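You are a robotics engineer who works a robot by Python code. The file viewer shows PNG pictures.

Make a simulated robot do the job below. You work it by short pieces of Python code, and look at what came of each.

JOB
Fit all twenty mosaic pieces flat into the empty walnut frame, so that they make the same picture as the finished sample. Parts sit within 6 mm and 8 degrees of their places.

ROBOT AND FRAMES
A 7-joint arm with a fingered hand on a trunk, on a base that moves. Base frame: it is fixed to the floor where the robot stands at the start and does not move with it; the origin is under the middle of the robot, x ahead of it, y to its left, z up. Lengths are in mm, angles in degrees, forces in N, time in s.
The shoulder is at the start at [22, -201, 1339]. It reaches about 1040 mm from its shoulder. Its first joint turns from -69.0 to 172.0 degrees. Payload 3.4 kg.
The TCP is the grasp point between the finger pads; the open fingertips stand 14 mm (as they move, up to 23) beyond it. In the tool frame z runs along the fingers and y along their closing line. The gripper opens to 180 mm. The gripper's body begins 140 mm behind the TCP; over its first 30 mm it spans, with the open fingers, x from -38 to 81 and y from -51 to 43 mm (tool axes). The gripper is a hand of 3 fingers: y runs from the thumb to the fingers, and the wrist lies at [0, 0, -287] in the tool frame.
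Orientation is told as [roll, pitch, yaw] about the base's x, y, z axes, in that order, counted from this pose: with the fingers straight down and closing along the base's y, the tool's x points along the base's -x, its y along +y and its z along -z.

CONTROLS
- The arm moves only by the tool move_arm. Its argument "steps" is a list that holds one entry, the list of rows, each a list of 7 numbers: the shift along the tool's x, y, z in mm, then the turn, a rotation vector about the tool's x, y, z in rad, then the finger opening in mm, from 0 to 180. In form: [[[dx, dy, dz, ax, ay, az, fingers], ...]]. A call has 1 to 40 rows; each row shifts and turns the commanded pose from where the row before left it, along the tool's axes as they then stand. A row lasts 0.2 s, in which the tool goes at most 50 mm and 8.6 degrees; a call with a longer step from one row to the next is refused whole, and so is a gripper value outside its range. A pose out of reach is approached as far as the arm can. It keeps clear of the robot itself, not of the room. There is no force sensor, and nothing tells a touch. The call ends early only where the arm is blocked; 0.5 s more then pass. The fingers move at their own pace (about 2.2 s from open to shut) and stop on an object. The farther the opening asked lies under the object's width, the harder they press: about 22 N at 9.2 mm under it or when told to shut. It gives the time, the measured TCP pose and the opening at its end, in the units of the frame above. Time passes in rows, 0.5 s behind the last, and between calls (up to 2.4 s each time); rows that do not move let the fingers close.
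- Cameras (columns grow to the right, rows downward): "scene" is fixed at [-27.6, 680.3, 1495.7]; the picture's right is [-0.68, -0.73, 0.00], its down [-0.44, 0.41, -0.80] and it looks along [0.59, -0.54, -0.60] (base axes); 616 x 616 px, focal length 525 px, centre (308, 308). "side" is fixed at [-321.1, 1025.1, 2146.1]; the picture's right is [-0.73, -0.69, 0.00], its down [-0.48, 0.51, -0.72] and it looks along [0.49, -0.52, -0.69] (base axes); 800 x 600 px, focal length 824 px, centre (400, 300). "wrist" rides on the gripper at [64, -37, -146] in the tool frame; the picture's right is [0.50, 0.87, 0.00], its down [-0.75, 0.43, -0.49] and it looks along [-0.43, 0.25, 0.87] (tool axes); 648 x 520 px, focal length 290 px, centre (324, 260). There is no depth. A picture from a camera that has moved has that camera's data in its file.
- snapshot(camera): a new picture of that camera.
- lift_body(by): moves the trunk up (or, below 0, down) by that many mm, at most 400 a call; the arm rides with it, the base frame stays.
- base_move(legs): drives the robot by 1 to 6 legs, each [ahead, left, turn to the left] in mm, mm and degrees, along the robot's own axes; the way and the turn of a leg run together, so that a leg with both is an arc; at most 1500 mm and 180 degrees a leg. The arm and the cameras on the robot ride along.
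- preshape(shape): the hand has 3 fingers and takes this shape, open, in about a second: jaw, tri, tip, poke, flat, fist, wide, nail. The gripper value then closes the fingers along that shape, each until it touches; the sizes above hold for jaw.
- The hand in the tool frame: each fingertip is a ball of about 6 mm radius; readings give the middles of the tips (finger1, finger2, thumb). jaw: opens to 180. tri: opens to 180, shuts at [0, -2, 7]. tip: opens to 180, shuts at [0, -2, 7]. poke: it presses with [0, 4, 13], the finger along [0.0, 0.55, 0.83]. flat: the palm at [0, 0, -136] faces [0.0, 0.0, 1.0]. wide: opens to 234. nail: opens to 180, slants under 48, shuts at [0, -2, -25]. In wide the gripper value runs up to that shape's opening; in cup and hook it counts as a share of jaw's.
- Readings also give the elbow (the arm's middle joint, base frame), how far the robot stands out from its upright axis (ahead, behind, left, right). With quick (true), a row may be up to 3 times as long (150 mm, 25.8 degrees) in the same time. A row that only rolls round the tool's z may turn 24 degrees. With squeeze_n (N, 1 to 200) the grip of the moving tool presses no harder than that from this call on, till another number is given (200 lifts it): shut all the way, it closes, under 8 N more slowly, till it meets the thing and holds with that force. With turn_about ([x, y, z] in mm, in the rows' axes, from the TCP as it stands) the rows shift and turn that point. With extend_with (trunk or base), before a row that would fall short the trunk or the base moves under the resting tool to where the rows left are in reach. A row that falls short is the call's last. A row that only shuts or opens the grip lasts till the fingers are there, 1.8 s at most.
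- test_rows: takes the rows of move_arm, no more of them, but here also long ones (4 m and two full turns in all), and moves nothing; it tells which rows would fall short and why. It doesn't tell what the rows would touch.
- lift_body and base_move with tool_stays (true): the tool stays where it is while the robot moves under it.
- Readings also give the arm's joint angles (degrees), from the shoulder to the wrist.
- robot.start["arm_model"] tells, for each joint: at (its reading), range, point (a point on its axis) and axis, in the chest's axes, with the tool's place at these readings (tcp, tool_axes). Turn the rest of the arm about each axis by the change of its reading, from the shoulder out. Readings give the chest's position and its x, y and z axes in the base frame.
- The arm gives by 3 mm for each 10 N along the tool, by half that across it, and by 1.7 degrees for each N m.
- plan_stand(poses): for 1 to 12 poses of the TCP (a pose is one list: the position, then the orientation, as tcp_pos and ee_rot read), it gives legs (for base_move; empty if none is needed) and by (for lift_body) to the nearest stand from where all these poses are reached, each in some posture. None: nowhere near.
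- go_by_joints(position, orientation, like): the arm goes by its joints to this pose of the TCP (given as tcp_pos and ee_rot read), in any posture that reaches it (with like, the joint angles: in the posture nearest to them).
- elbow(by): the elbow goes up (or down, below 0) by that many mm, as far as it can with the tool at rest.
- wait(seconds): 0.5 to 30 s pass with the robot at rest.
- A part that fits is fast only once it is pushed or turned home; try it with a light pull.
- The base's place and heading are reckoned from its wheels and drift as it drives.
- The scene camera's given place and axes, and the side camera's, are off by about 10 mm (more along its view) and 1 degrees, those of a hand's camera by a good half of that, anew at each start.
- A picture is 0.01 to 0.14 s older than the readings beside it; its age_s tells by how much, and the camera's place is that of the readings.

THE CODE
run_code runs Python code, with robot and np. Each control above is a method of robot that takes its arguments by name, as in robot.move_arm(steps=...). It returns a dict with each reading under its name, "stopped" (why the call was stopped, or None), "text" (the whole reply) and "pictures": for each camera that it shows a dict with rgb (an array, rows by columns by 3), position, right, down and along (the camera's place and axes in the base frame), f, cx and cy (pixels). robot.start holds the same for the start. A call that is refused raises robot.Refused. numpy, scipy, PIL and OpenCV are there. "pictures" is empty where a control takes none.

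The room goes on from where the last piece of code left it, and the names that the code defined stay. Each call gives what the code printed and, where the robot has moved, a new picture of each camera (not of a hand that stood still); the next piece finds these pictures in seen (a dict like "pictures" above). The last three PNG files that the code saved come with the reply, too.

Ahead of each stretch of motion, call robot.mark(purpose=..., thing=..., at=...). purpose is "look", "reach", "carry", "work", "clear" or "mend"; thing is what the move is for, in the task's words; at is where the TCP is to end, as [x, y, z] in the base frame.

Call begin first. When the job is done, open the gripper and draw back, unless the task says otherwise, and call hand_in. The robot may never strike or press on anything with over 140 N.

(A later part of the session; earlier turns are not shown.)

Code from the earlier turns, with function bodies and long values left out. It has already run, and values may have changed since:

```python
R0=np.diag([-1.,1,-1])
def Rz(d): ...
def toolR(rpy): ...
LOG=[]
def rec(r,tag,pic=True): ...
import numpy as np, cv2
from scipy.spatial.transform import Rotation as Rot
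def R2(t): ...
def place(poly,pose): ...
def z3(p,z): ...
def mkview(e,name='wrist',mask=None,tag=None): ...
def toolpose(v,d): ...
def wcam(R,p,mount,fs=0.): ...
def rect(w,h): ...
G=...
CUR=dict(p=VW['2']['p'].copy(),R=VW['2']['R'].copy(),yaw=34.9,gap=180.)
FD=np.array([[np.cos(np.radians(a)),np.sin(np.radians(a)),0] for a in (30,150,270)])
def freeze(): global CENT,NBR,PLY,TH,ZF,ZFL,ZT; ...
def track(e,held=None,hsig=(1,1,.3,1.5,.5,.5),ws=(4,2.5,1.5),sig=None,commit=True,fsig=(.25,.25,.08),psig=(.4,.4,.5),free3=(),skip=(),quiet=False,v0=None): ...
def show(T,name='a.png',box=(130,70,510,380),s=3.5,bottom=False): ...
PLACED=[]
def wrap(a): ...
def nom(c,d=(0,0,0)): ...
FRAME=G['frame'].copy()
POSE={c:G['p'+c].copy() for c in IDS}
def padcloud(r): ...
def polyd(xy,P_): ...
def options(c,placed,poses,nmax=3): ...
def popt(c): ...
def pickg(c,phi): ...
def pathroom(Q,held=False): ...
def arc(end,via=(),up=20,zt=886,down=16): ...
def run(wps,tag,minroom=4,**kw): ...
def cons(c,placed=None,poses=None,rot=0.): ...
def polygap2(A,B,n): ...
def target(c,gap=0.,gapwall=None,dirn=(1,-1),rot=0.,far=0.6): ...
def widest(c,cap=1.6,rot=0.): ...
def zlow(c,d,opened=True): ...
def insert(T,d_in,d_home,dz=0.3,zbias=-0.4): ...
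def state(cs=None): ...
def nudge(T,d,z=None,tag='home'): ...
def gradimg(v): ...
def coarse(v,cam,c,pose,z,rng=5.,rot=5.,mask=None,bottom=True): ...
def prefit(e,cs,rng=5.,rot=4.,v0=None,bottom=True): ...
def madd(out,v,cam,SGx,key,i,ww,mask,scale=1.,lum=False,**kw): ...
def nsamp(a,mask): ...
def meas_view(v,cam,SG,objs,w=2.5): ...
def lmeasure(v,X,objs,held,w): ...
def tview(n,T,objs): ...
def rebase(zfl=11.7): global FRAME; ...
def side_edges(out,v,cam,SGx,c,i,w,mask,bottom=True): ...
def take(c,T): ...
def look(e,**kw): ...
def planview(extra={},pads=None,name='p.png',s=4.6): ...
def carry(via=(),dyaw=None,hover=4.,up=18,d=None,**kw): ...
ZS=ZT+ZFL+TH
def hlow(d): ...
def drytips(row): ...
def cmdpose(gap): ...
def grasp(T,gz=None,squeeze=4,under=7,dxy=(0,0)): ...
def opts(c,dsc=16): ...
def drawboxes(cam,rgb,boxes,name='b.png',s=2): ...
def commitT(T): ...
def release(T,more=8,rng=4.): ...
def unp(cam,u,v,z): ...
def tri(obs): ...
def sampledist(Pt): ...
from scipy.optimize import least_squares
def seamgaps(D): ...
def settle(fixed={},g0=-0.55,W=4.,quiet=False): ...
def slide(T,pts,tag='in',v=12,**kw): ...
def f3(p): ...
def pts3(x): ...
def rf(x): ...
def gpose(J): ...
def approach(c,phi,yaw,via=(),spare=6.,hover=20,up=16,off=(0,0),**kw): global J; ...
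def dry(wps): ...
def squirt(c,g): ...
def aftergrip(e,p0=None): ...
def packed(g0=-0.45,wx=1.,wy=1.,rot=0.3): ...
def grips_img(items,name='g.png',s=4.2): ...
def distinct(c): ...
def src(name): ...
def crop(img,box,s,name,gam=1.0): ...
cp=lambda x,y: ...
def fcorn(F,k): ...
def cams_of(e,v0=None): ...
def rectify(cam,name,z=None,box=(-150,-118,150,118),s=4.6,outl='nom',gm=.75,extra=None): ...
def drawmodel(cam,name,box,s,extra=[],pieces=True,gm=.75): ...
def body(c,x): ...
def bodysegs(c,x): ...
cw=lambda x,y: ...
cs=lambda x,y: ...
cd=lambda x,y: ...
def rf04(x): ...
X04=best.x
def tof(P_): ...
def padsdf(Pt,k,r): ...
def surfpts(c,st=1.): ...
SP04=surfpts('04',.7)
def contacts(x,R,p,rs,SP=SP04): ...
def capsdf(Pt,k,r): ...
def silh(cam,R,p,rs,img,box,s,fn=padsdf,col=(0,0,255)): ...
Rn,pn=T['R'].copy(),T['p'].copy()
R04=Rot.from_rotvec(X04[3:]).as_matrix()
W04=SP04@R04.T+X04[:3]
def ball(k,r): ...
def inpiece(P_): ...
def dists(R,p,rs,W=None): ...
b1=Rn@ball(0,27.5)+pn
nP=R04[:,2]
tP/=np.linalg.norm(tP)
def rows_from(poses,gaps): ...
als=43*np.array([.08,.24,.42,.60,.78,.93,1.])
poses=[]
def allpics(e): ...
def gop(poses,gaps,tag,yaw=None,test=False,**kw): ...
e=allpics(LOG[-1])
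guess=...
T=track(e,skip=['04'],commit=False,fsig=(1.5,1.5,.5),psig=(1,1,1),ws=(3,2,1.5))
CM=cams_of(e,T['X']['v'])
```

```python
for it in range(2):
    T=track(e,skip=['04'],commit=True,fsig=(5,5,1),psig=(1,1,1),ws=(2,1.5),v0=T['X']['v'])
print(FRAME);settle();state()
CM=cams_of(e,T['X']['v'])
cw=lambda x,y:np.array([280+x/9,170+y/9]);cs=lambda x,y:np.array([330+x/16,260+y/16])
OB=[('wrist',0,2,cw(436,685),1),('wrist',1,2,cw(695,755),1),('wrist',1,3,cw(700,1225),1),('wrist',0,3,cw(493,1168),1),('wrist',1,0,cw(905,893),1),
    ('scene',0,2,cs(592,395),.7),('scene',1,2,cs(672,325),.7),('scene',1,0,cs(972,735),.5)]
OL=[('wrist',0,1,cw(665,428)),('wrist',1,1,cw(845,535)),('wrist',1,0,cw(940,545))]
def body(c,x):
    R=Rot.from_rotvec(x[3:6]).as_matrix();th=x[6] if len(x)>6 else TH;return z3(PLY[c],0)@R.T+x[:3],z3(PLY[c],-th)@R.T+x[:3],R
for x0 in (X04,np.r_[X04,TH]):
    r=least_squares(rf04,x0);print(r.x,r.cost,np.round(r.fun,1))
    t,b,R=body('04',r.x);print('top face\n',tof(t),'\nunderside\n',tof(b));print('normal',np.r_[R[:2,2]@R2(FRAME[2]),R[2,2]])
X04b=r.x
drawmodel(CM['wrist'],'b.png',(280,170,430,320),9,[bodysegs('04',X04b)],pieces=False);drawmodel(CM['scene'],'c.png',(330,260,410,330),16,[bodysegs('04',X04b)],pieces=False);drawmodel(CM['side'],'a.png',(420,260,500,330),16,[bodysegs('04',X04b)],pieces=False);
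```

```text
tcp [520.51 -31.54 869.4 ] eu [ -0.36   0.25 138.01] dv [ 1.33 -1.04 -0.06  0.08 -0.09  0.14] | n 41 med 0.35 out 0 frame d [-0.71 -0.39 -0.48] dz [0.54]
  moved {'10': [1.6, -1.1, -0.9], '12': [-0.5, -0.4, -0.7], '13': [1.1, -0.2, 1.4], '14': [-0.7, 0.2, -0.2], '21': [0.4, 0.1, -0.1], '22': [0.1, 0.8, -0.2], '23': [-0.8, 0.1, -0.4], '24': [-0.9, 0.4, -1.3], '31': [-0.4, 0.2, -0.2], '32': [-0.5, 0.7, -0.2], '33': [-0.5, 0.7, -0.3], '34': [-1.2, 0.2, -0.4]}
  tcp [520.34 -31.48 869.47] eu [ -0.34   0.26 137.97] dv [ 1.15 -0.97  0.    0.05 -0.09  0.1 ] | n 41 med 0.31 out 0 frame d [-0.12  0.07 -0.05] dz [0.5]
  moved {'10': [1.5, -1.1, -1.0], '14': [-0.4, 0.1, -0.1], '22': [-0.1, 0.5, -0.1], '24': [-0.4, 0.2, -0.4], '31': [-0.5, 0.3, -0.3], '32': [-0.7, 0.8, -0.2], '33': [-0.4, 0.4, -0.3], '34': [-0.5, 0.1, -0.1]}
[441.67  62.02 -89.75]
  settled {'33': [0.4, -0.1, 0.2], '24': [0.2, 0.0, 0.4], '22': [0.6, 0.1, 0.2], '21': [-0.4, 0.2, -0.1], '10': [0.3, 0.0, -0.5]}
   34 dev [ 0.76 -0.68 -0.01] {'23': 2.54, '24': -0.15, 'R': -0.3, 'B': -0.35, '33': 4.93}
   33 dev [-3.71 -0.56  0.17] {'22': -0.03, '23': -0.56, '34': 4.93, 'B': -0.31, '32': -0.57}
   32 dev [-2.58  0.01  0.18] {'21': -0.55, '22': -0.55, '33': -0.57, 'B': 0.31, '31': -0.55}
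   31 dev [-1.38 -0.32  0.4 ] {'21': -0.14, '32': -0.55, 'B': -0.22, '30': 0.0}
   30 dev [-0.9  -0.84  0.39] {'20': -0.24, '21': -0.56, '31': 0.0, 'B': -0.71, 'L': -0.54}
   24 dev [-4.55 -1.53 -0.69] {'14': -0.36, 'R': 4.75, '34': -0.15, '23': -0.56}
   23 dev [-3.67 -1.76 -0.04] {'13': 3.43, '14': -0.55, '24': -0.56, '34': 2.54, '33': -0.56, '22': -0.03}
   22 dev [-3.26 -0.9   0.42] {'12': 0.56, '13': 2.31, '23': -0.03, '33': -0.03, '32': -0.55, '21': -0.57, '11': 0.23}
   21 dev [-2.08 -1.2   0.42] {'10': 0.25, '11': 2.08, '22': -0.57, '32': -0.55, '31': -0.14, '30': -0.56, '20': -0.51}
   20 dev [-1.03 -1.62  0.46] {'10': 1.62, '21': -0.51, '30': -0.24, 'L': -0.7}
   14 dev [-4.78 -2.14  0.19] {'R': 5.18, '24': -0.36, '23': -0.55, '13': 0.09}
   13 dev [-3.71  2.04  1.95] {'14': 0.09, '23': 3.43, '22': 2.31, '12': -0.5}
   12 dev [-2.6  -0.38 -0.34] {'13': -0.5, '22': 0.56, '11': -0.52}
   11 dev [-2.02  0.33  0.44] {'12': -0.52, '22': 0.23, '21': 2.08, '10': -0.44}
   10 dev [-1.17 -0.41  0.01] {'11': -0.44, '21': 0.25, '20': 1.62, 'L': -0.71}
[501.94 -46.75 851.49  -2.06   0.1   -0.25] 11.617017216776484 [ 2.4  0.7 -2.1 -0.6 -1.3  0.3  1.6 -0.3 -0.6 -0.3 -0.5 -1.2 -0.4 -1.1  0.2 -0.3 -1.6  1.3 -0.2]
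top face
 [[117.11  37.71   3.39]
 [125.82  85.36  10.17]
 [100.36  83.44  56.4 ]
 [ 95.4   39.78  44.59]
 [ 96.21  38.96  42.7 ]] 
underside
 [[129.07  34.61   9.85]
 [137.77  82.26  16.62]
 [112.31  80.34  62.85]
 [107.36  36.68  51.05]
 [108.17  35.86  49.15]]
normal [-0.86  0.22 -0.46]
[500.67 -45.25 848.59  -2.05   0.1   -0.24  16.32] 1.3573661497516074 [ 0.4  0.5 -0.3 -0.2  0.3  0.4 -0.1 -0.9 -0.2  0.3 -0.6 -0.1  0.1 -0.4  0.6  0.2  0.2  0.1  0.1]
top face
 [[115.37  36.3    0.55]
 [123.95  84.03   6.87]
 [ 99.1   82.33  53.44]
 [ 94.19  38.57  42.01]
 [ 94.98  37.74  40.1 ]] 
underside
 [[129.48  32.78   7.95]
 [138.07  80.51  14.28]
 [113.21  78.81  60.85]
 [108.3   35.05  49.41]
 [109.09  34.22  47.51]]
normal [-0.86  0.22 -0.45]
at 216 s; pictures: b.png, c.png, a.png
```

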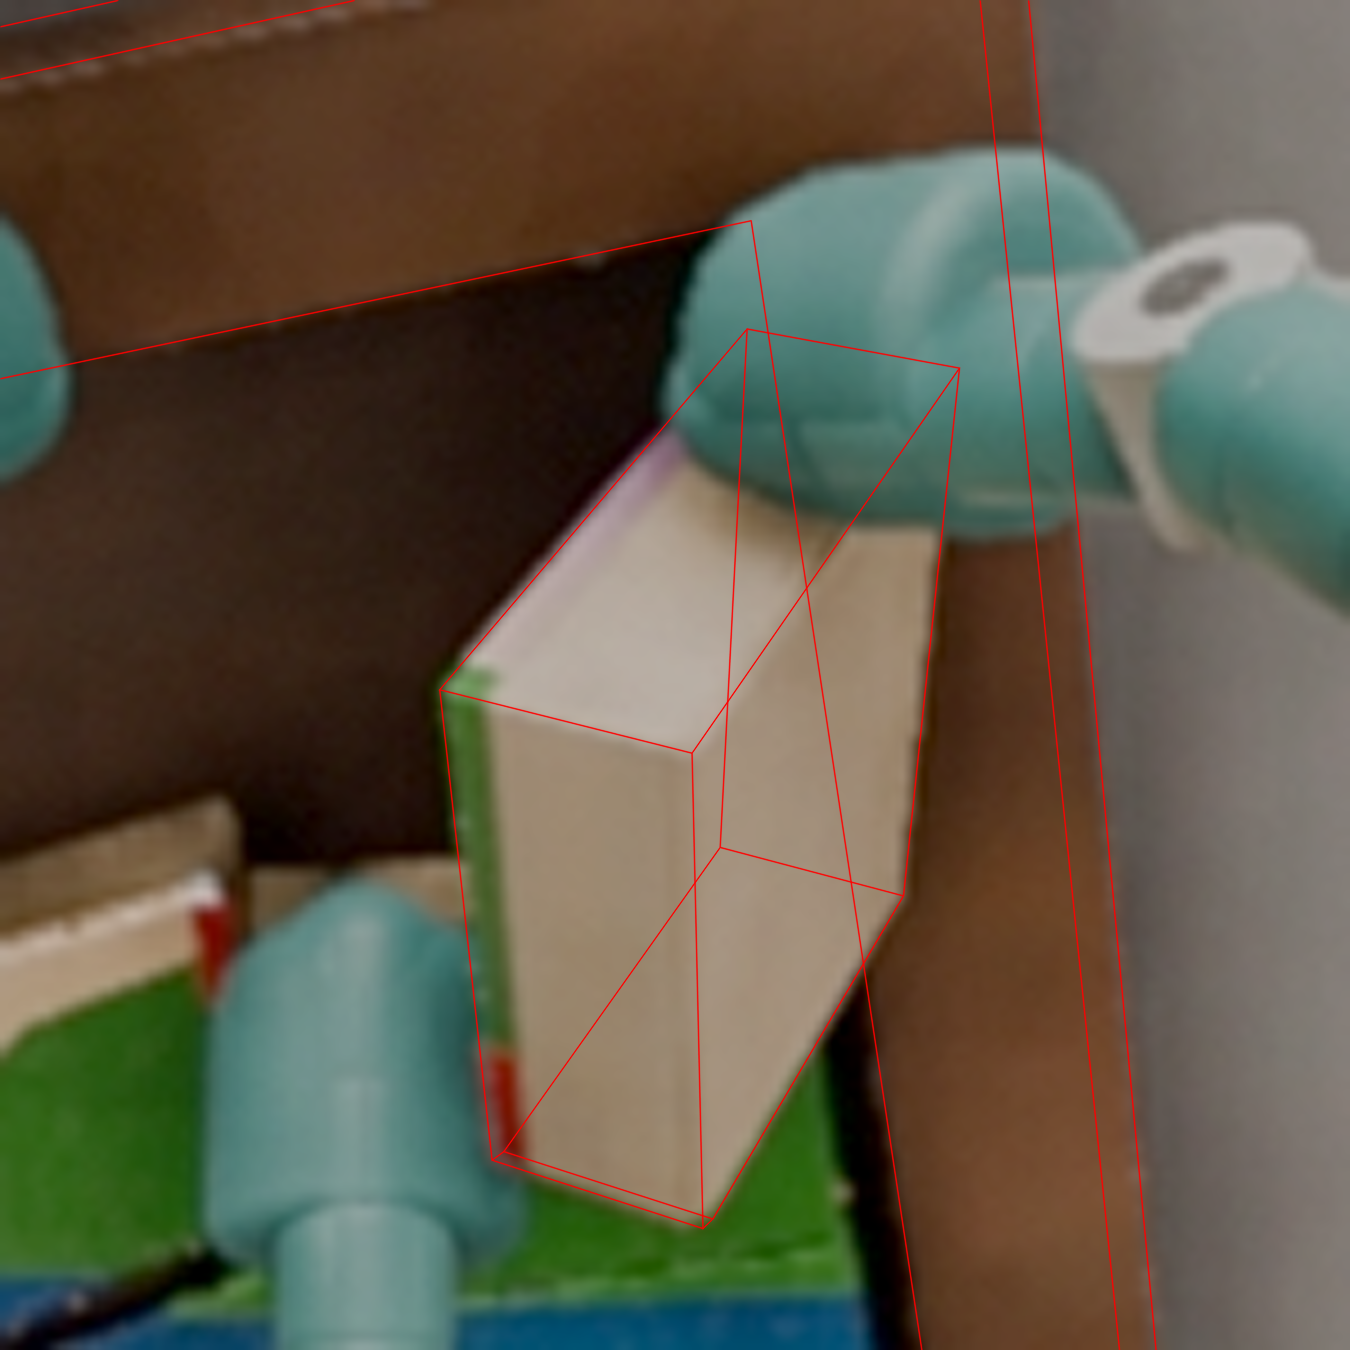

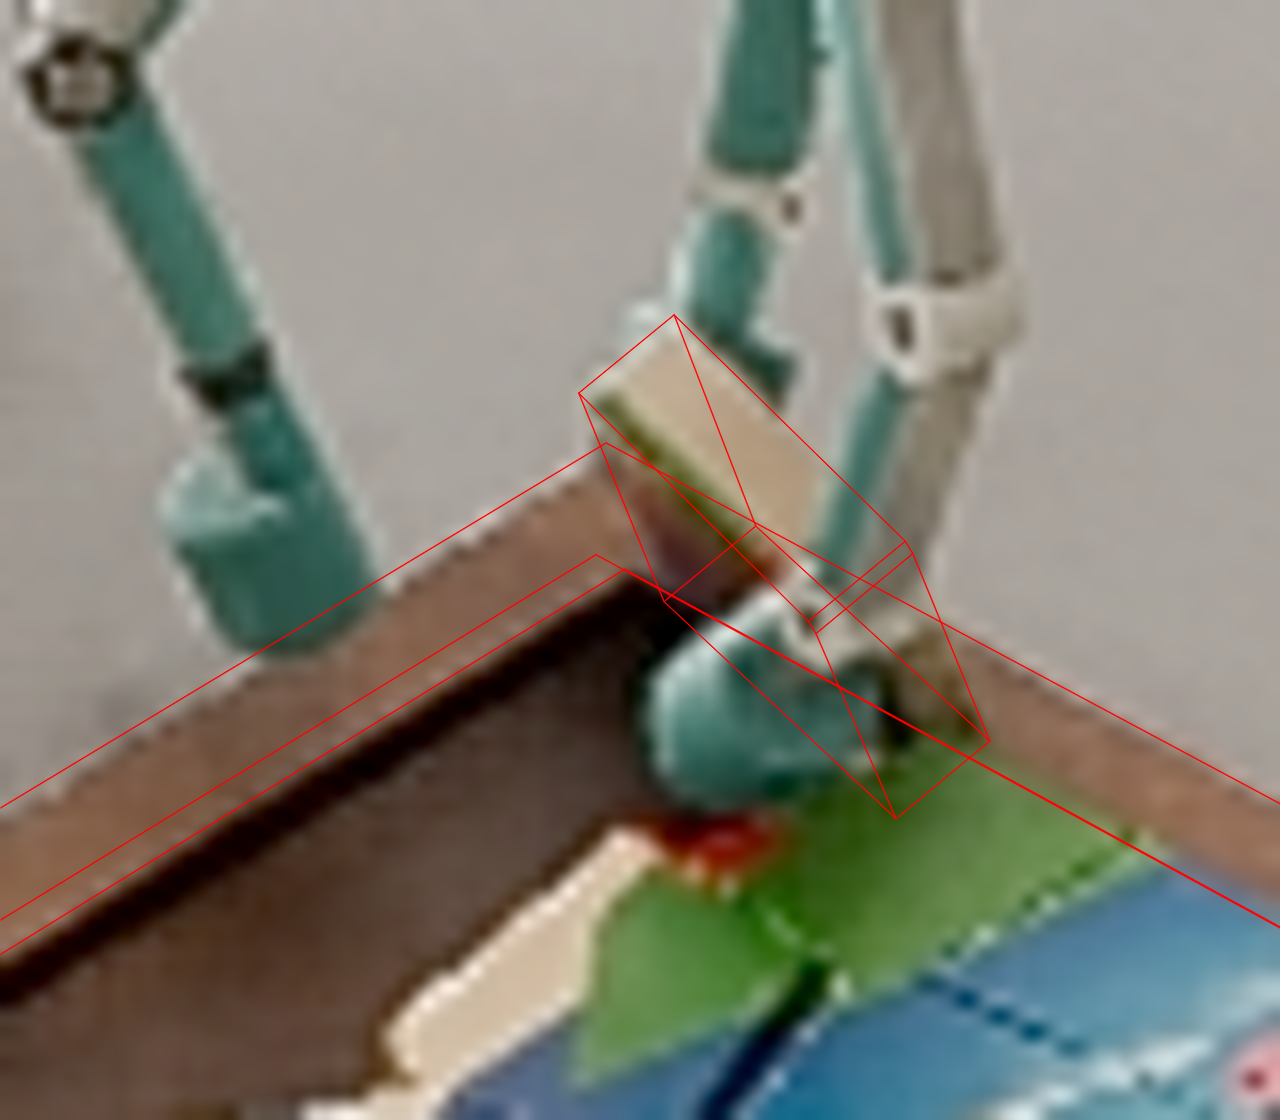

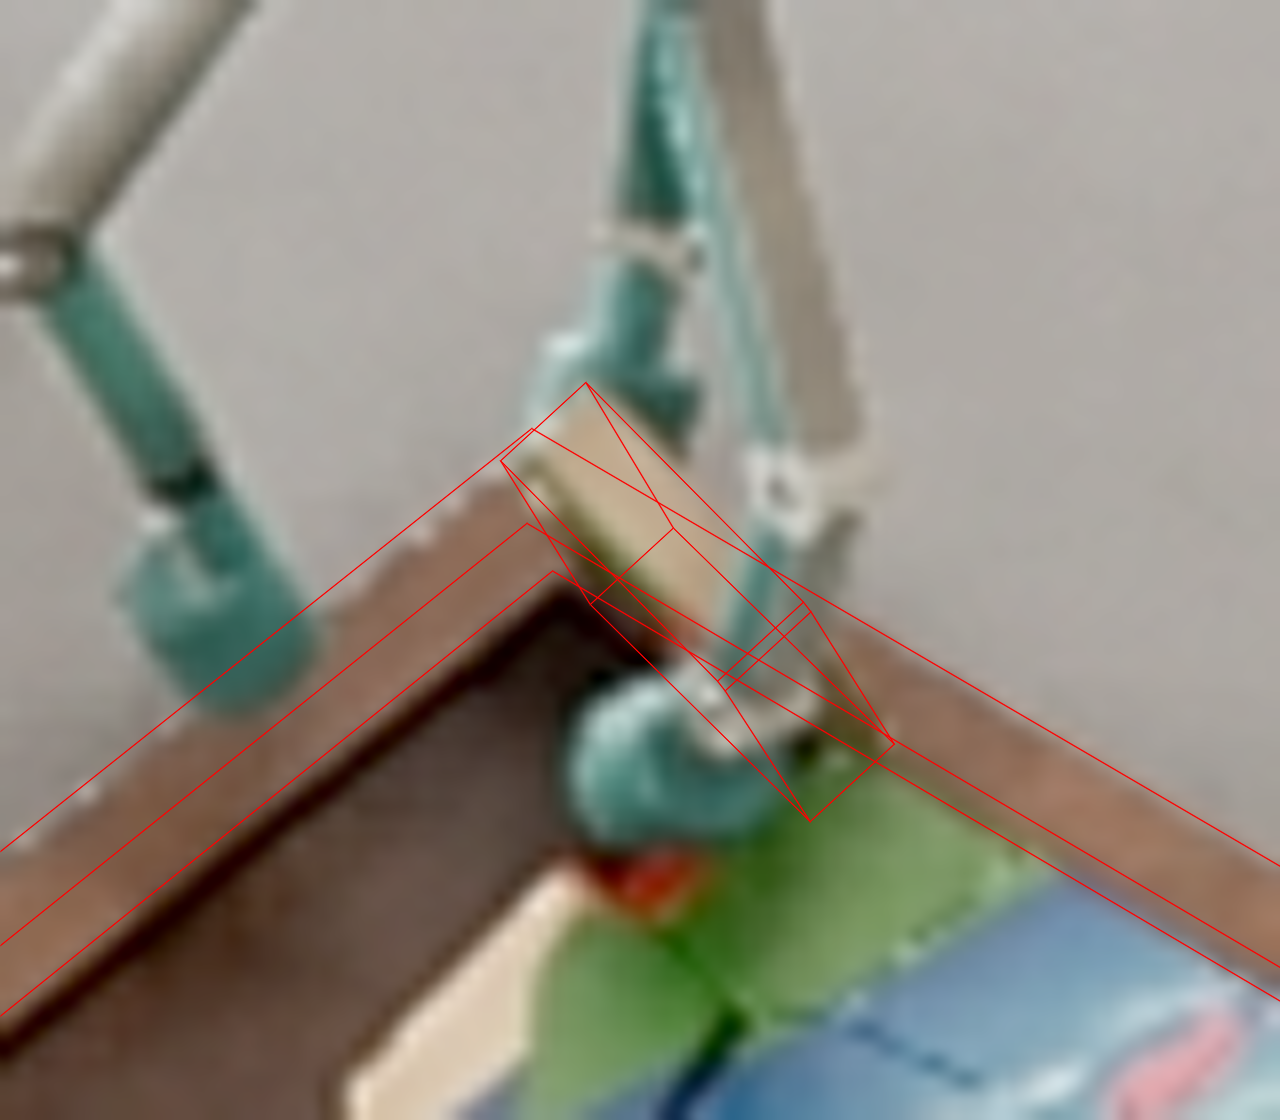

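```python
def surfpts(c,st=1.,th=16.):
    P_=PLY[c];g=np.stack(np.meshgrid(np.arange(-40,40,st),np.arange(-40,40,st)),-1).reshape(-1,2);g=g[polyd(g,P_)<0]
    ed=np.concatenate([a+np.linspace(0,1,int(np.hypot(*(b-a))/st)+2)[:,None]*(b-a) for a,b in zip(P_,np.roll(P_,-1,0))])
    return np.concatenate([z3(g,0),z3(g,-th)]+[z3(ed,z) for z in np.linspace(0,-th,int(th/st)+1)])
SP04=surfpts('04',.8)
def set04(x):
    global X04,R04,W04
    X04=x.copy();R04=Rot.from_rotvec(x[3:6]).as_matrix();W04=SP04@R04.T+x[:3]
set04(X04b);Rn,pn=T['R'].copy(),T['p'].copy()
print(np.round(dists(Rn,pn,(30.25,)*3),1))
for k in range(3): b_=Rn@ball(k,30.25)+pn;print(k,'ball in piece',inpiece(b_)[0],'frame',tof(b_[None])[0])
for f in (capsdf,padsdf):
    for k in (0,1):
        Pt=(W04-pn)@Rn;d=f(Pt,k,30.25);print(f.__name__,k,d.min().round(1),SP04[d.argmin()],Pt[d.argmin()])
print('tool axes in piece',np.round(R04.T@Rn,2))
```

```text
[[-0.9  1.8 32.6]
 [-2.8 -1.  32.7]]
0 ball in piece [31.51  5.89 -8.21] frame [122.92  87.7   28.68]
1 ball in piece [-12.98 -11.91  14.24] frame [87.33 48.55 28.43]
2 ball in piece [ 33.44 -18.21  38.86] frame [71.22 98.96 28.83]
capsdf 0 -0.9 [25.29  5.77 -8.  ] [21.1  18.36 19.05]
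capsdf 1 1.8 [-19.76 -20.98   0.  ] [-29.17  26.99   4.64]
padsdf 0 -2.8 [ 25.29   8.13 -13.6 ] [24.27 23.52 18.58]
padsdf 1 -1.0 [-20.38 -19.63   0.  ] [-29.23  27.76   5.91]
tool axes in piece [[ 0.84 -0.53 -0.12]
 [ 0.34  0.33  0.88]
 [-0.42 -0.78  0.46]]
at 216 s; pictures: none, as the robot has not moved
```

```python
from scipy.spatial.transform import Slerp
from scipy.optimize import brentq
def padpts(r):
    g=np.stack(np.meshgrid(np.arange(-13,13.1,1.5),-np.arange(r-10,r+28,1.5),np.arange(-8,31,1.5),indexing='ij'),-1).reshape(-1,3);d=padsdf(g,2,r);g=g[(d<0)&(d>-1.6)]
    return [g@Rz(a).T for a in (120,240,0)]
def overframe(Pw):
    need=np.full(len(Pw),ZT);q=Pw[:,:2];fo=polyd(q,place(rect(*G['fdim'][2:]),FRAME))<1;fi=polyd(q,place(rect(*G['fdim'][:2]),FRAME))<-1
    need[fo]=ZT+ZF;need[fi]=ZT+ZFL
    for o in PLACED: need[polyd(q,place(PLY[o],POSE[o]))<1]=ZS
    return (Pw[:,2]-need).min()
nP=R04[:,2];nh=nP*[1,1,0];nh/=np.linalg.norm(nh)
yA=np.degrees(np.arctan2(nh[1],nh[0]))-np.degrees(np.arctan2(*(toolR([0,0,0])@FD[1])[1::-1]));yA=wrap(yA);print('yaw A',yA)
ax=np.cross([0,0,1.],nh)
def RA(y,tl): return Rot.from_rotvec(ax*np.radians(tl)).as_matrix()@toolR([0,0,y])
print('tool z in piece',R04.T@RA(yA,22)[:,2])
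N=15;ss=np.cumsum([.5,.9]+[1]*(N-4)+[.8,.4]);ss/=ss[-1];y0=CUR['yaw'];PP=[];E=CUR['p']-pn;print('E',E)
for s in ss:
    R_=RA(y0+(yA-y0)*s,22*np.clip((s-.25)/.75,0,1));gap=48.46 if s<.8 else 48.46-8*(s-.8)/.2;r=gap/2+6
    bx=np.interp(s,[0,.3,1],[-13,1.5,1.5]);by=np.interp(s,[0,.4,1],[-11.9,-10,-10])
    pos=lambda z:R04@[bx,by,z]+X04[:3]-R_@ball(1,r)
    def f(z):
        Pt=(W04-pos(z))@R_;return (capsdf(Pt,1,r).min()+padsdf(Pt,1,r).min())/2-0.1
    z=brentq(f,3,25);p_=pos(z);PP.append((R_,p_,gap))
    print('%.2f z %.1f'%(s,z),np.round(dists(R_,p_,(r,)*3),1).tolist(),'over frame',[round(overframe(q@R_.T+p_),1) for q in padpts(r)],'tcp',p_)
print([inpiece(R_@ball(k,r)+p_)[0] for k in range(3)])
poses=[(R_,p_+E*(1-s)) for (R_,p_,g),s in zip(PP,ss)];gaps=[g for _,_,g in PP];gop(poses,gaps,'',test=True)
```

```text
yaw A 46.24765264776866
tool z in piece [-0.14  0.99  0.09]
E [-1.45  1.21  1.3 ]
0.04 z 13.7 [[-0.9, 1.7, 30.6], [-3.1, -1.5, 30.7]] over frame [np.float64(11.8), np.float64(5.1), np.float64(11.8)] tcp [521.63 -34.1  869.57]
0.10 z 12.9 [[-1.2, 1.7, 27.7], [-1.2, -1.5, 27.8]] over frame [np.float64(12.3), np.float64(5.6), np.float64(12.3)] tcp [523.57 -38.56 870.08]
0.18 z 11.8 [[0.2, 1.5, 25.5], [0.3, -1.3, 25.6]] over frame [np.float64(12.9), np.float64(9.2), np.float64(14.4)] tcp [525.32 -43.5  870.7 ]
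0.25 z 10.8 [[3.6, 1.3, 24.5], [3.6, -1.1, 24.6]] over frame [np.float64(15.0), np.float64(15.9), np.float64(16.5)] tcp [526.7  -48.22 871.32]
0.32 z 9.3 [[8.3, 1.1, 23.6], [8.4, -0.9, 23.6]] over frame [np.float64(18.8), np.float64(20.8), np.float64(17.0)] tcp [526.7  -52.21 872.52]
0.40 z 8.0 [[13.0, 0.9, 21.3], [13.1, -0.7, 21.4]] over frame [np.float64(21.0), np.float64(21.1), np.float64(17.2)] tcp [524.06 -55.35 873.54]
0.47 z 7.7 [[16.1, 0.6, 19.9], [16.2, -0.4, 19.9]] over frame [np.float64(24.2), np.float64(20.8), np.float64(16.5)] tcp [521.37 -57.05 874.55]
0.54 z 7.5 [[18.5, 0.4, 18.1], [18.6, -0.2, 18.1]] over frame [np.float64(26.3), np.float64(20.5), np.float64(17.5)] tcp [518.44 -58.35 875.71]
0.62 z 7.2 [[20.2, 0.2, 15.7], [20.3, 0.0, 15.7]] over frame [np.float64(28.4), np.float64(20.2), np.float64(18.2)] tcp [515.33 -59.22 876.97]
0.69 z 7.2 [[21.0, 0.1, 13.0], [21.1, 0.1, 13.1]] over frame [np.float64(29.5), np.float64(19.8), np.float64(20.5)] tcp [512.12 -59.51 878.21]
0.76 z 7.2 [[20.9, 0.1, 11.5], [21.0, 0.1, 11.5]] over frame [np.float64(30.7), np.float64(19.3), np.float64(23.1)] tcp [508.83 -59.27 879.42]
0.84 z 7.2 [[18.8, 0.1, 10.0], [18.6, 0.1, 10.0]] over frame [np.float64(31.2), np.float64(18.9), np.float64(25.7)] tcp [505.47 -57.81 880.35]
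0.91 z 7.2 [[14.7, 0.1, 8.8], [13.8, 0.1, 8.8]] over frame [np.float64(31.4), np.float64(18.5), np.float64(28.1)] tcp [502.36 -55.24 880.89]
0.97 z 7.3 [[11.1, 0.2, 9.0], [10.1, 0.0, 8.1]] over frame [np.float64(29.2), np.float64(18.3), np.float64(29.7)] tcp [500.13 -52.93 881.13]
1.00 z 7.3 [[9.2, 0.2, 9.2], [8.3, -0.0, 7.9]] over frame [np.float64(25.4), np.float64(18.2), np.float64(30.5)] tcp [499.12 -51.71 881.19]
[array([-21.73,  -9.92, -32.34]), array([  1.5 , -10.  ,   7.31]), array([ 23.73,  -3.25, -32.34])]
NOT RUN 15 every row is in reach
fingertips at the last pose, as now bent (base frame): [[469.0, -61.0, 878.0], [505.0, -27.0, 863.0], [521.0, -74.0, 880.0]]
at 216 s; pictures: scene, wrist, side
```

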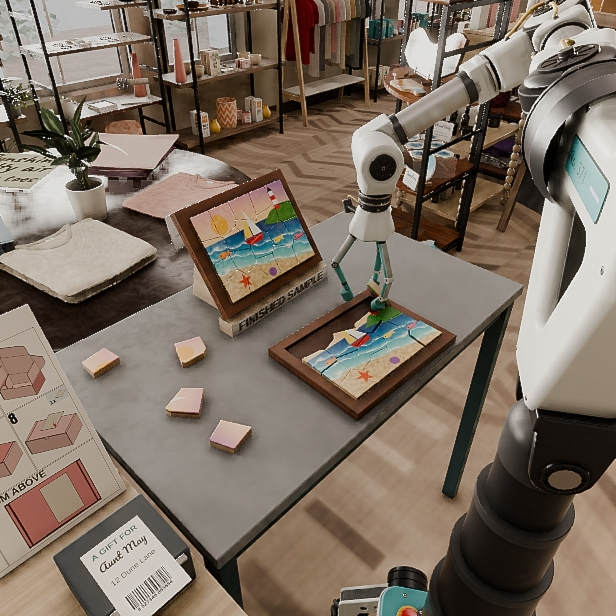

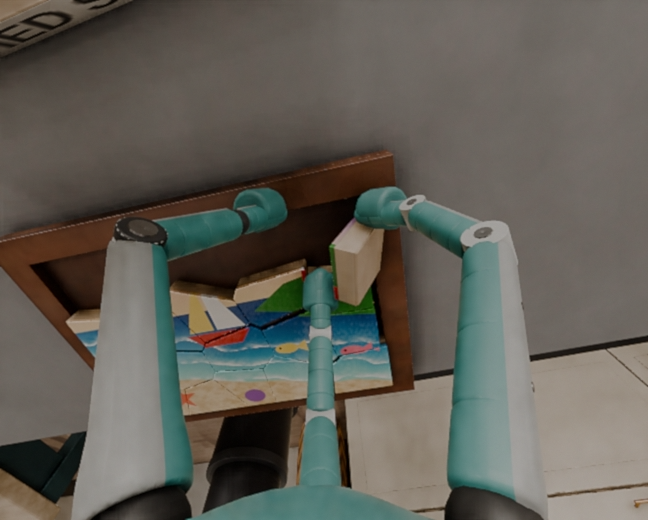

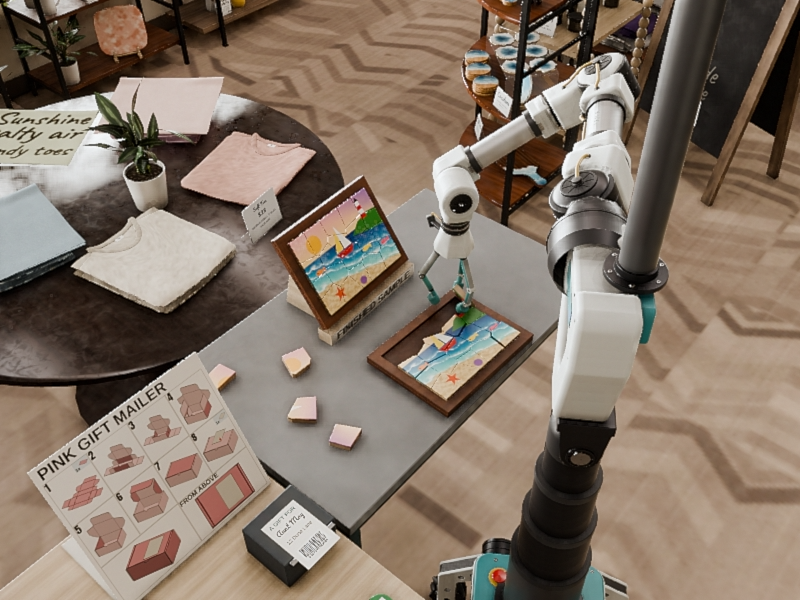

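```python
Rt=RA(yA,22);zt_=R04@np.array([0,np.cos(np.radians(5)),np.sin(np.radians(5))]);Rfix=Rot.align_vectors([zt_],[Rt[:,2]])[0]
PP=[]
for s in ss:
    f_=np.clip((s-.25)/.75,0,1);R_=Rot.from_rotvec(Rfix.as_rotvec()*f_).as_matrix()@RA(y0+(yA-y0)*s,22*f_);gap=48.46 if s<.8 else 48.46-8*(s-.8)/.2;r=gap/2+6
    bx=np.interp(s,[0,.1,.25,1],[-13,-6.5,1.5,1.5]);by=np.interp(s,[0,.4,1],[-11.9,-10,-9])
    pos=lambda z:R04@[bx,by,z]+X04[:3]-R_@ball(1,r)
    def f(z):
        Pt=(W04-pos(z))@R_;return (capsdf(Pt,1,r).min()+padsdf(Pt,1,r).min())/2+0.2
    z=brentq(f,3,25);p_=pos(z);PP.append((R_,p_,gap))
    print('%.2f z %.1f'%(s,z),np.round(dists(R_,p_,(r,)*3),1).tolist(),'over frame',[float(round(overframe(q@R_.T+p_),1)) for q in padpts(r)])
print([inpiece(R_@ball(k,r)+p_)[0] for k in range(3)])
poses=[(R_,p_+E*(1-s)+[0,0,.8*s]) for (R_,p_,g),s in zip(PP,ss)];gaps=[g for _,_,g in PP]
robot.mark(purpose='mend',thing='mosaic piece (lighthouse), tipped on edge',at=[float(x) for x in poses[-1][1]])
e=gop(poses,gaps,'around 04')
CM=cams_of(e)
drawmodel(CM['wrist'],'a.png',(220,130,420,330),6.8,[bodysegs('04',X04)],pieces=False);drawmodel(CM['scene'],'b.png',(335,260,415,330),16,[bodysegs('04',X04)],pieces=False);drawmodel(CM['side'],'c.png',(420,260,500,330),16,[bodysegs('04',X04)],pieces=False);
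```

```text
0.04 z 13.5 [[-0.3, 1.5, 30.6], [-2.5, -1.9, 30.7]] over frame [11.9, 5.3, 11.9]
0.10 z 12.6 [[0.5, 1.3, 28.3], [0.2, -1.7, 28.4]] over frame [12.6, 7.5, 12.6]
0.18 z 11.5 [[1.9, 1.1, 26.7], [2.0, -1.5, 26.8]] over frame [13.3, 12.6, 14.8]
0.25 z 10.5 [[4.9, 0.9, 26.4], [5.0, -1.3, 26.5]] over frame [15.5, 19.3, 17.0]
0.32 z 9.0 [[8.7, 0.8, 23.5], [8.7, -1.2, 23.6]] over frame [19.3, 20.6, 17.9]
0.40 z 7.7 [[13.4, 0.6, 21.5], [13.5, -1.0, 21.5]] over frame [21.7, 21.1, 19.3]
0.47 z 7.4 [[16.5, 0.3, 20.3], [16.6, -0.7, 20.3]] over frame [24.9, 20.6, 20.1]
0.54 z 7.2 [[18.9, 0.1, 18.6], [19.0, -0.5, 18.7]] over frame [26.8, 20.1, 20.4]
0.62 z 6.9 [[20.6, -0.2, 16.3], [20.6, -0.2, 16.4]] over frame [28.5, 19.7, 21.8]
0.69 z 6.9 [[21.3, -0.2, 13.9], [21.3, -0.2, 14.0]] over frame [28.7, 19.2, 24.5]
0.76 z 6.9 [[21.2, -0.2, 12.5], [21.2, -0.2, 12.5]] over frame [28.8, 18.7, 27.4]
0.84 z 6.9 [[18.9, -0.2, 11.0], [18.7, -0.2, 11.0]] over frame [28.4, 18.2, 30.1]
0.91 z 6.9 [[14.8, -0.2, 9.6], [13.8, -0.2, 9.5]] over frame [27.6, 17.7, 32.3]
0.97 z 7.0 [[11.2, -0.1, 9.6], [10.1, -0.3, 8.8]] over frame [26.4, 17.4, 33.4]
1.00 z 7.0 [[9.2, -0.1, 9.8], [8.3, -0.3, 8.5]] over frame [24.0, 17.2, 34.1]
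[array([-21.98,  -5.56, -32.34]), array([ 1.5 , -9.  ,  7.01]), array([ 23.97,  -5.51, -32.92])]
93 around 04 t 219.7 pos [495.2, -52.6, 880.2] rot [-18.3, 14.7, 45.3] gap 40.9 stopped None q [64.4, 89.9, -94.7, 124.5, -118.1, 87.0, 118.2]
   rows 15 cmd [496.5  -51.91 881.04] 45.47 err [-1.3  -0.69 -0.84] tips [[23.2, 12.6, 7.4], [-23.3, 12.9, 8.2], [0.3, -26.5, 7.3]]
at 220 s; pictures: scene, wrist, side, a.png, b.png, c.png
```

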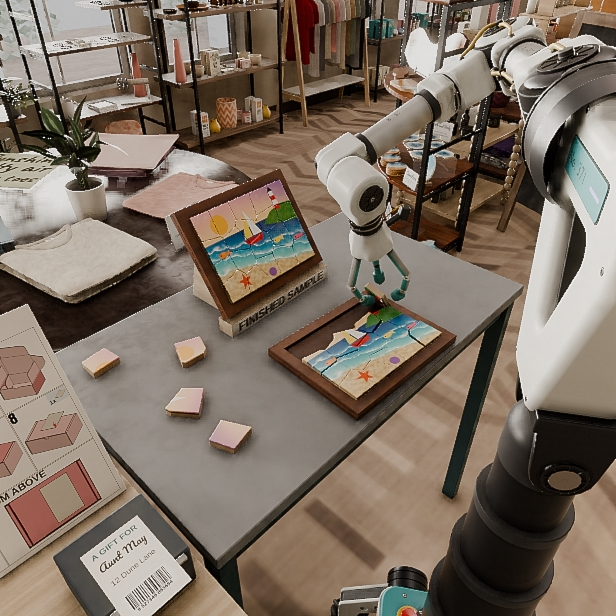

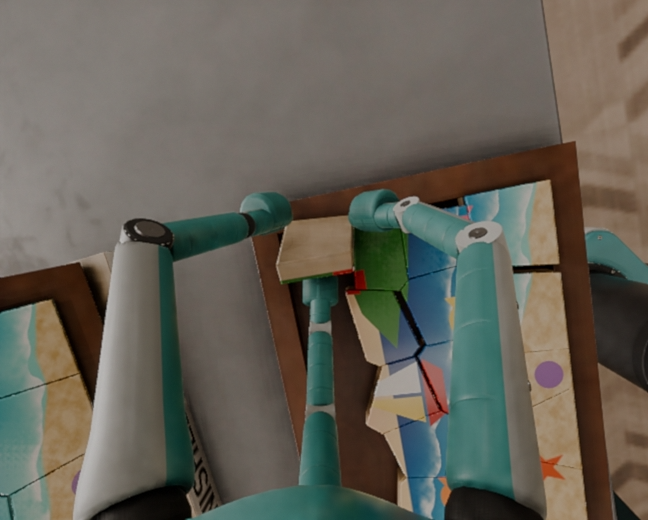

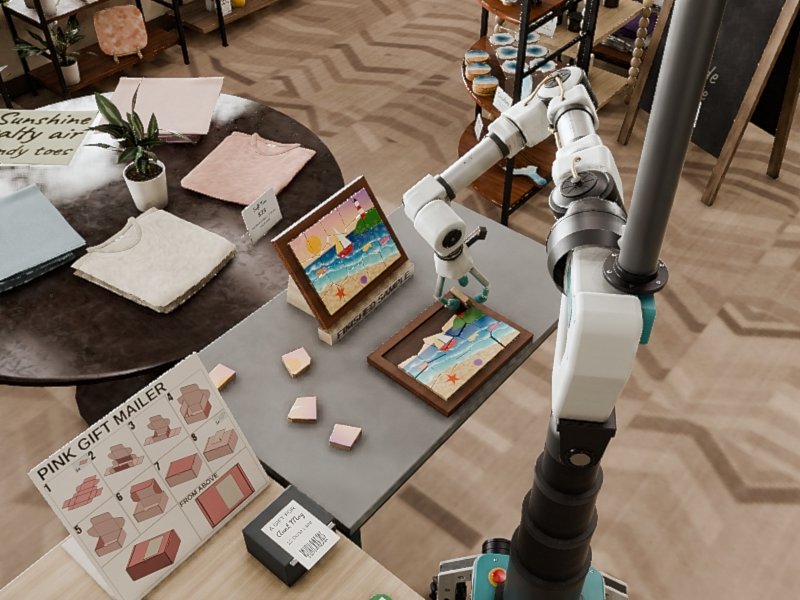

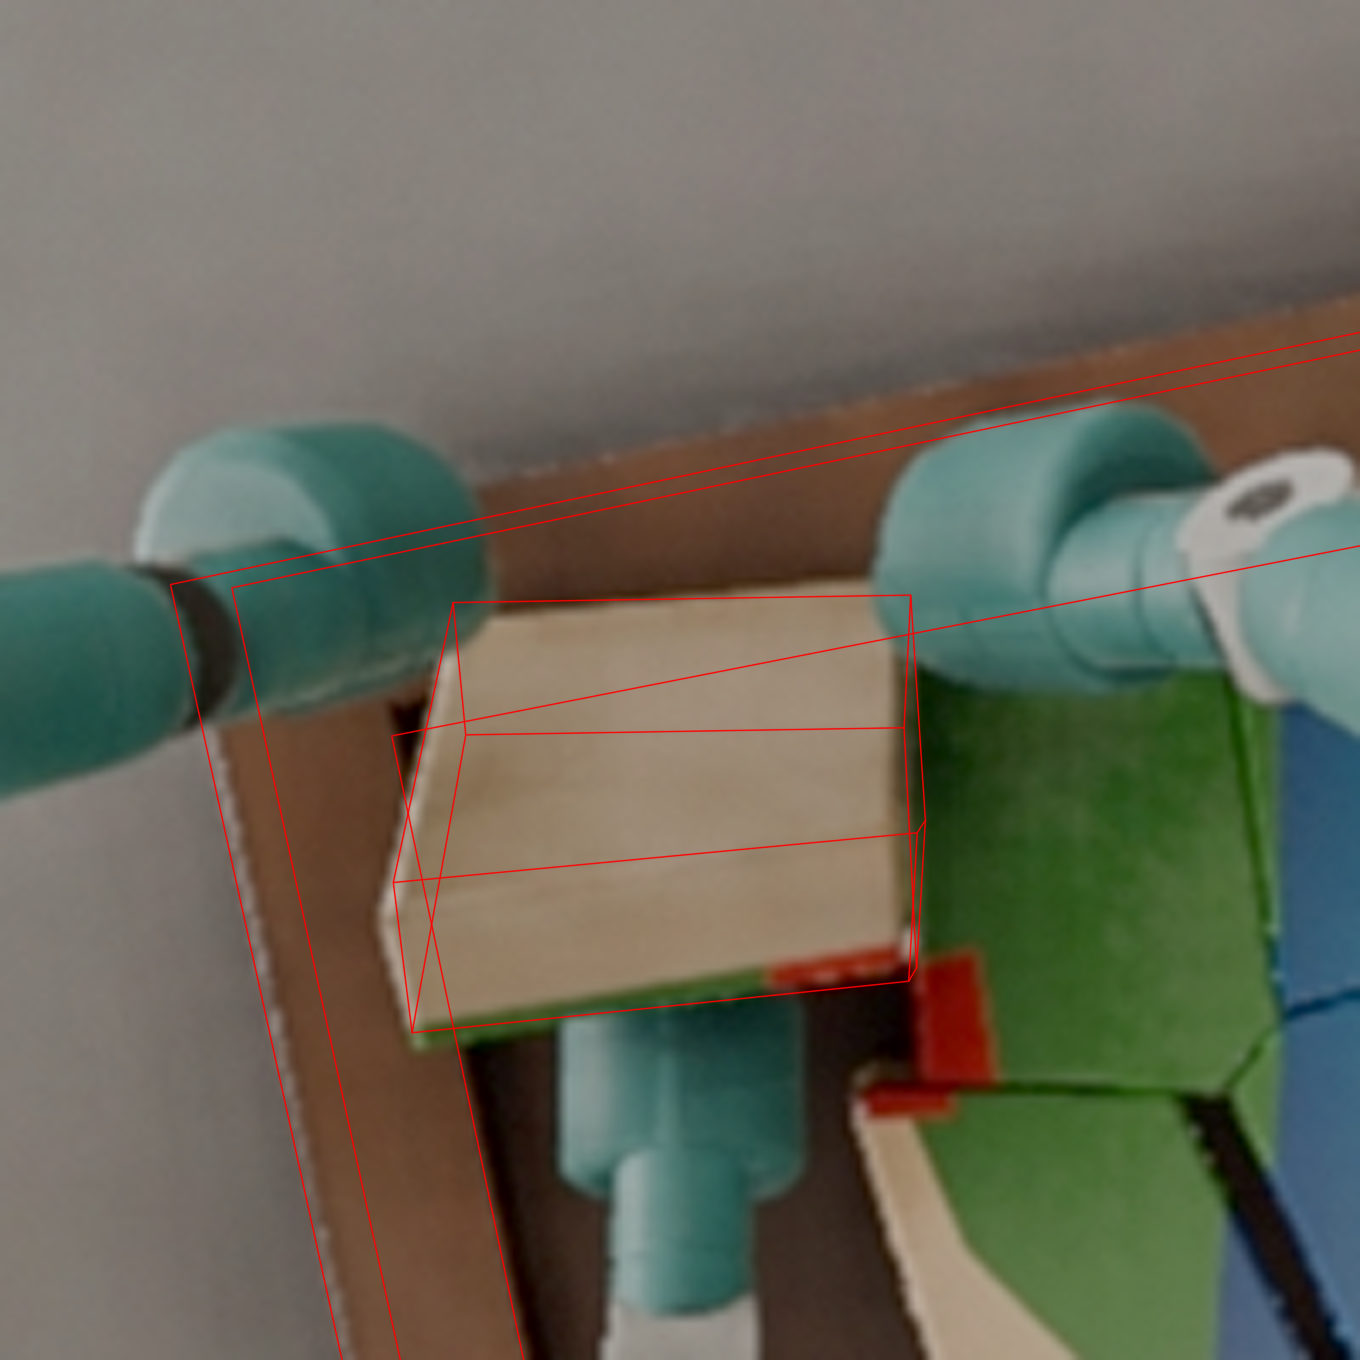

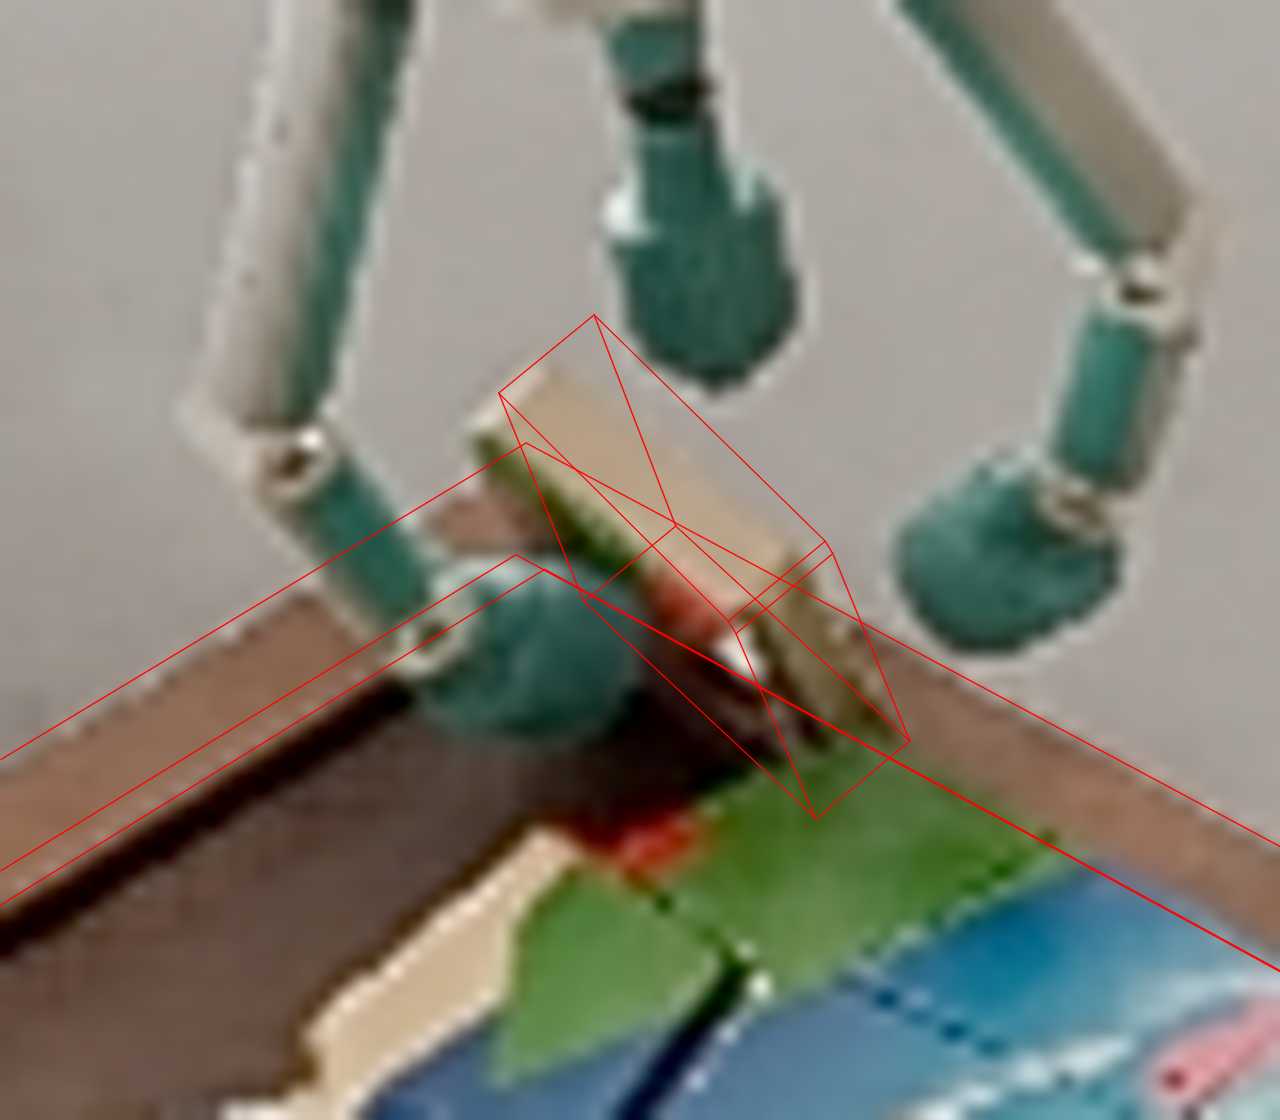

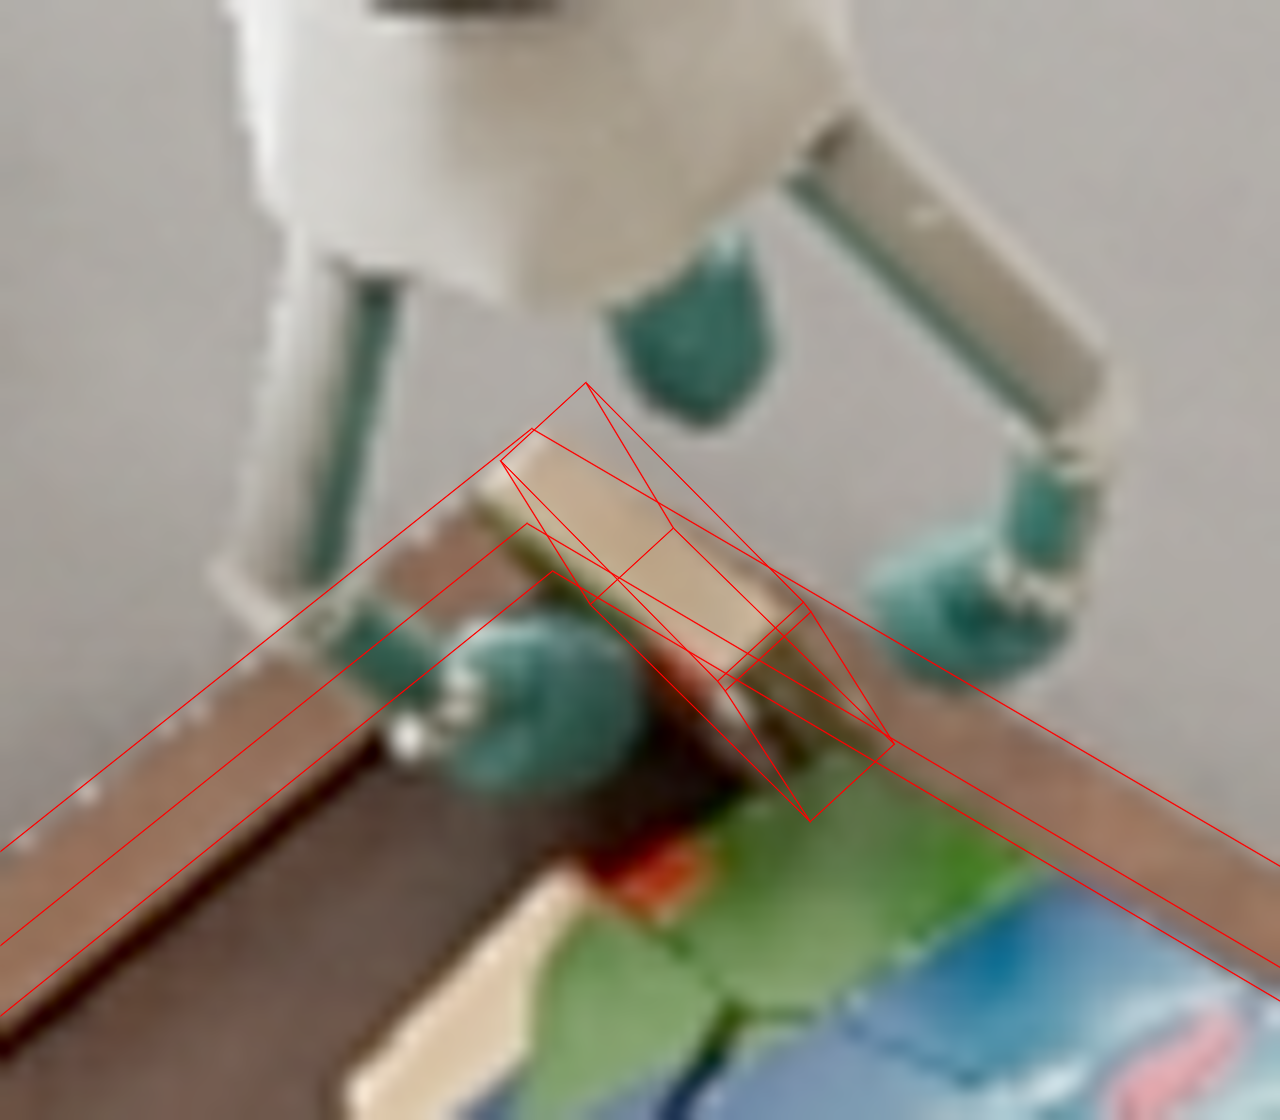

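```python
e=LOG[-1];v=mkview(e);cam=wcam(*toolpose(v,np.zeros(6)),G['mount'])
cw=lambda x,y:np.array([220+x/6.8,130+y/6.8])
# pose of the hand from the frame's corners and edges
T=track(e,skip=['04'],commit=False,ws=(7,4,2.5,1.5),v0=np.r_[0,-2,0,0,0,0.],fsig=(.1,.1,.05));show(T,'b.png',box=(200,120,620,440),s=3.2)
CM=cams_of(e,T['X']['v'])
cs=lambda x,y:np.array([335+x/16,260+y/16]);cd=lambda x,y:np.array([420+x/16,260+y/16])
OB=[('wrist',0,2,cw(411,1051),1),('wrist',1,2,cw(390,912),.5),('wrist',0,3,cw(903,965),.7),('scene',0,2,cs(470,435),.4),('scene',1,2,cs(550,365),.4),('scene',1,3,cs(800,550),.4)]
OL=[('wrist',1,0,cw(490,618)),('wrist',1,0,cw(870,580)),('wrist',0,2,cw(430,1048)),('wrist',0,2,cw(890,967)),('wrist',1,1,cw(456,660)),('wrist',1,4,cw(894,680))]
r=least_squares(lambda x:np.r_[rf04(x),x[6]-16],X04);print(r.x,r.cost,np.round(r.fun,1));set04(r.x)
t,b,R=body('04',r.x);print('top face\n',tof(t),'\nunderside\n',tof(b));print('normal',np.r_[R[:2,2]@R2(FRAME[2]),R[2,2]])
Rn,pn=T['R'].copy(),T['p'].copy()
print(np.round(dists(Rn,pn,(26.3,)*3),1),[inpiece(Rn@ball(k,26.3)+pn)[0] for k in range(3)],'\n',np.round(R04.T@Rn,2))
drawmodel(CM['wrist'],'a.png',(220,130,420,330),6.8,[bodysegs('04',X04)],pieces=False);
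```

```text
tcp [496.56 -48.88 879.43] eu [-18.36  14.67  45.29] dv [ 1.03  3.14 -1.01  0.03 -0.11  0.04] | n 37 med 0.37 out 1 frame d [ 0.04 -0.08  0.02] dz [0.63]
  moved {'11': [0.0, -0.4, -0.2], '13': [0.2, -0.2, -0.7], '23': [-0.5, 0.2, -0.0], '31': [-0.2, 0.2, -0.4], '32': [-0.5, 0.3, -0.2]}
[501.7  -41.99 844.02  -2.07   0.07  -0.07  16.04] 2.249812996080243 [ 0.8 -0.2 -1.1  0.  -0.5  0.1 -0.6  0.3 -0.5 -0.1 -0.3 -0.  -0.4  0.  -0.1  0.   0.8  0.9  0. ]
top face
 [[114.48  35.44  -1.32]
 [118.8   84.15  -0.27]
 [ 93.32  85.42  45.97]
 [ 92.41  40.41  39.44]
 [ 93.3   39.44  37.65]] 
underside
 [[128.46  34.04   6.42]
 [132.78  82.74   7.47]
 [107.3   84.01  53.71]
 [106.38  39.    47.18]
 [107.28  38.03  45.39]]
normal [-0.87  0.09 -0.48]
[[ 9.2 -2.5 14.9]
 [ 9.1 -2.7 13.9]] [array([-27.16,  -6.7 , -31.3 ]), array([  1.16, -12.45,   4.58]), array([ 18.35,  -9.09, -38.04])] 
 [[-0.61 -0.79  0.07]
 [ 0.12 -0.01  0.99]
 [-0.78  0.62  0.11]]
at 220 s; pictures: b.png, a.png
```

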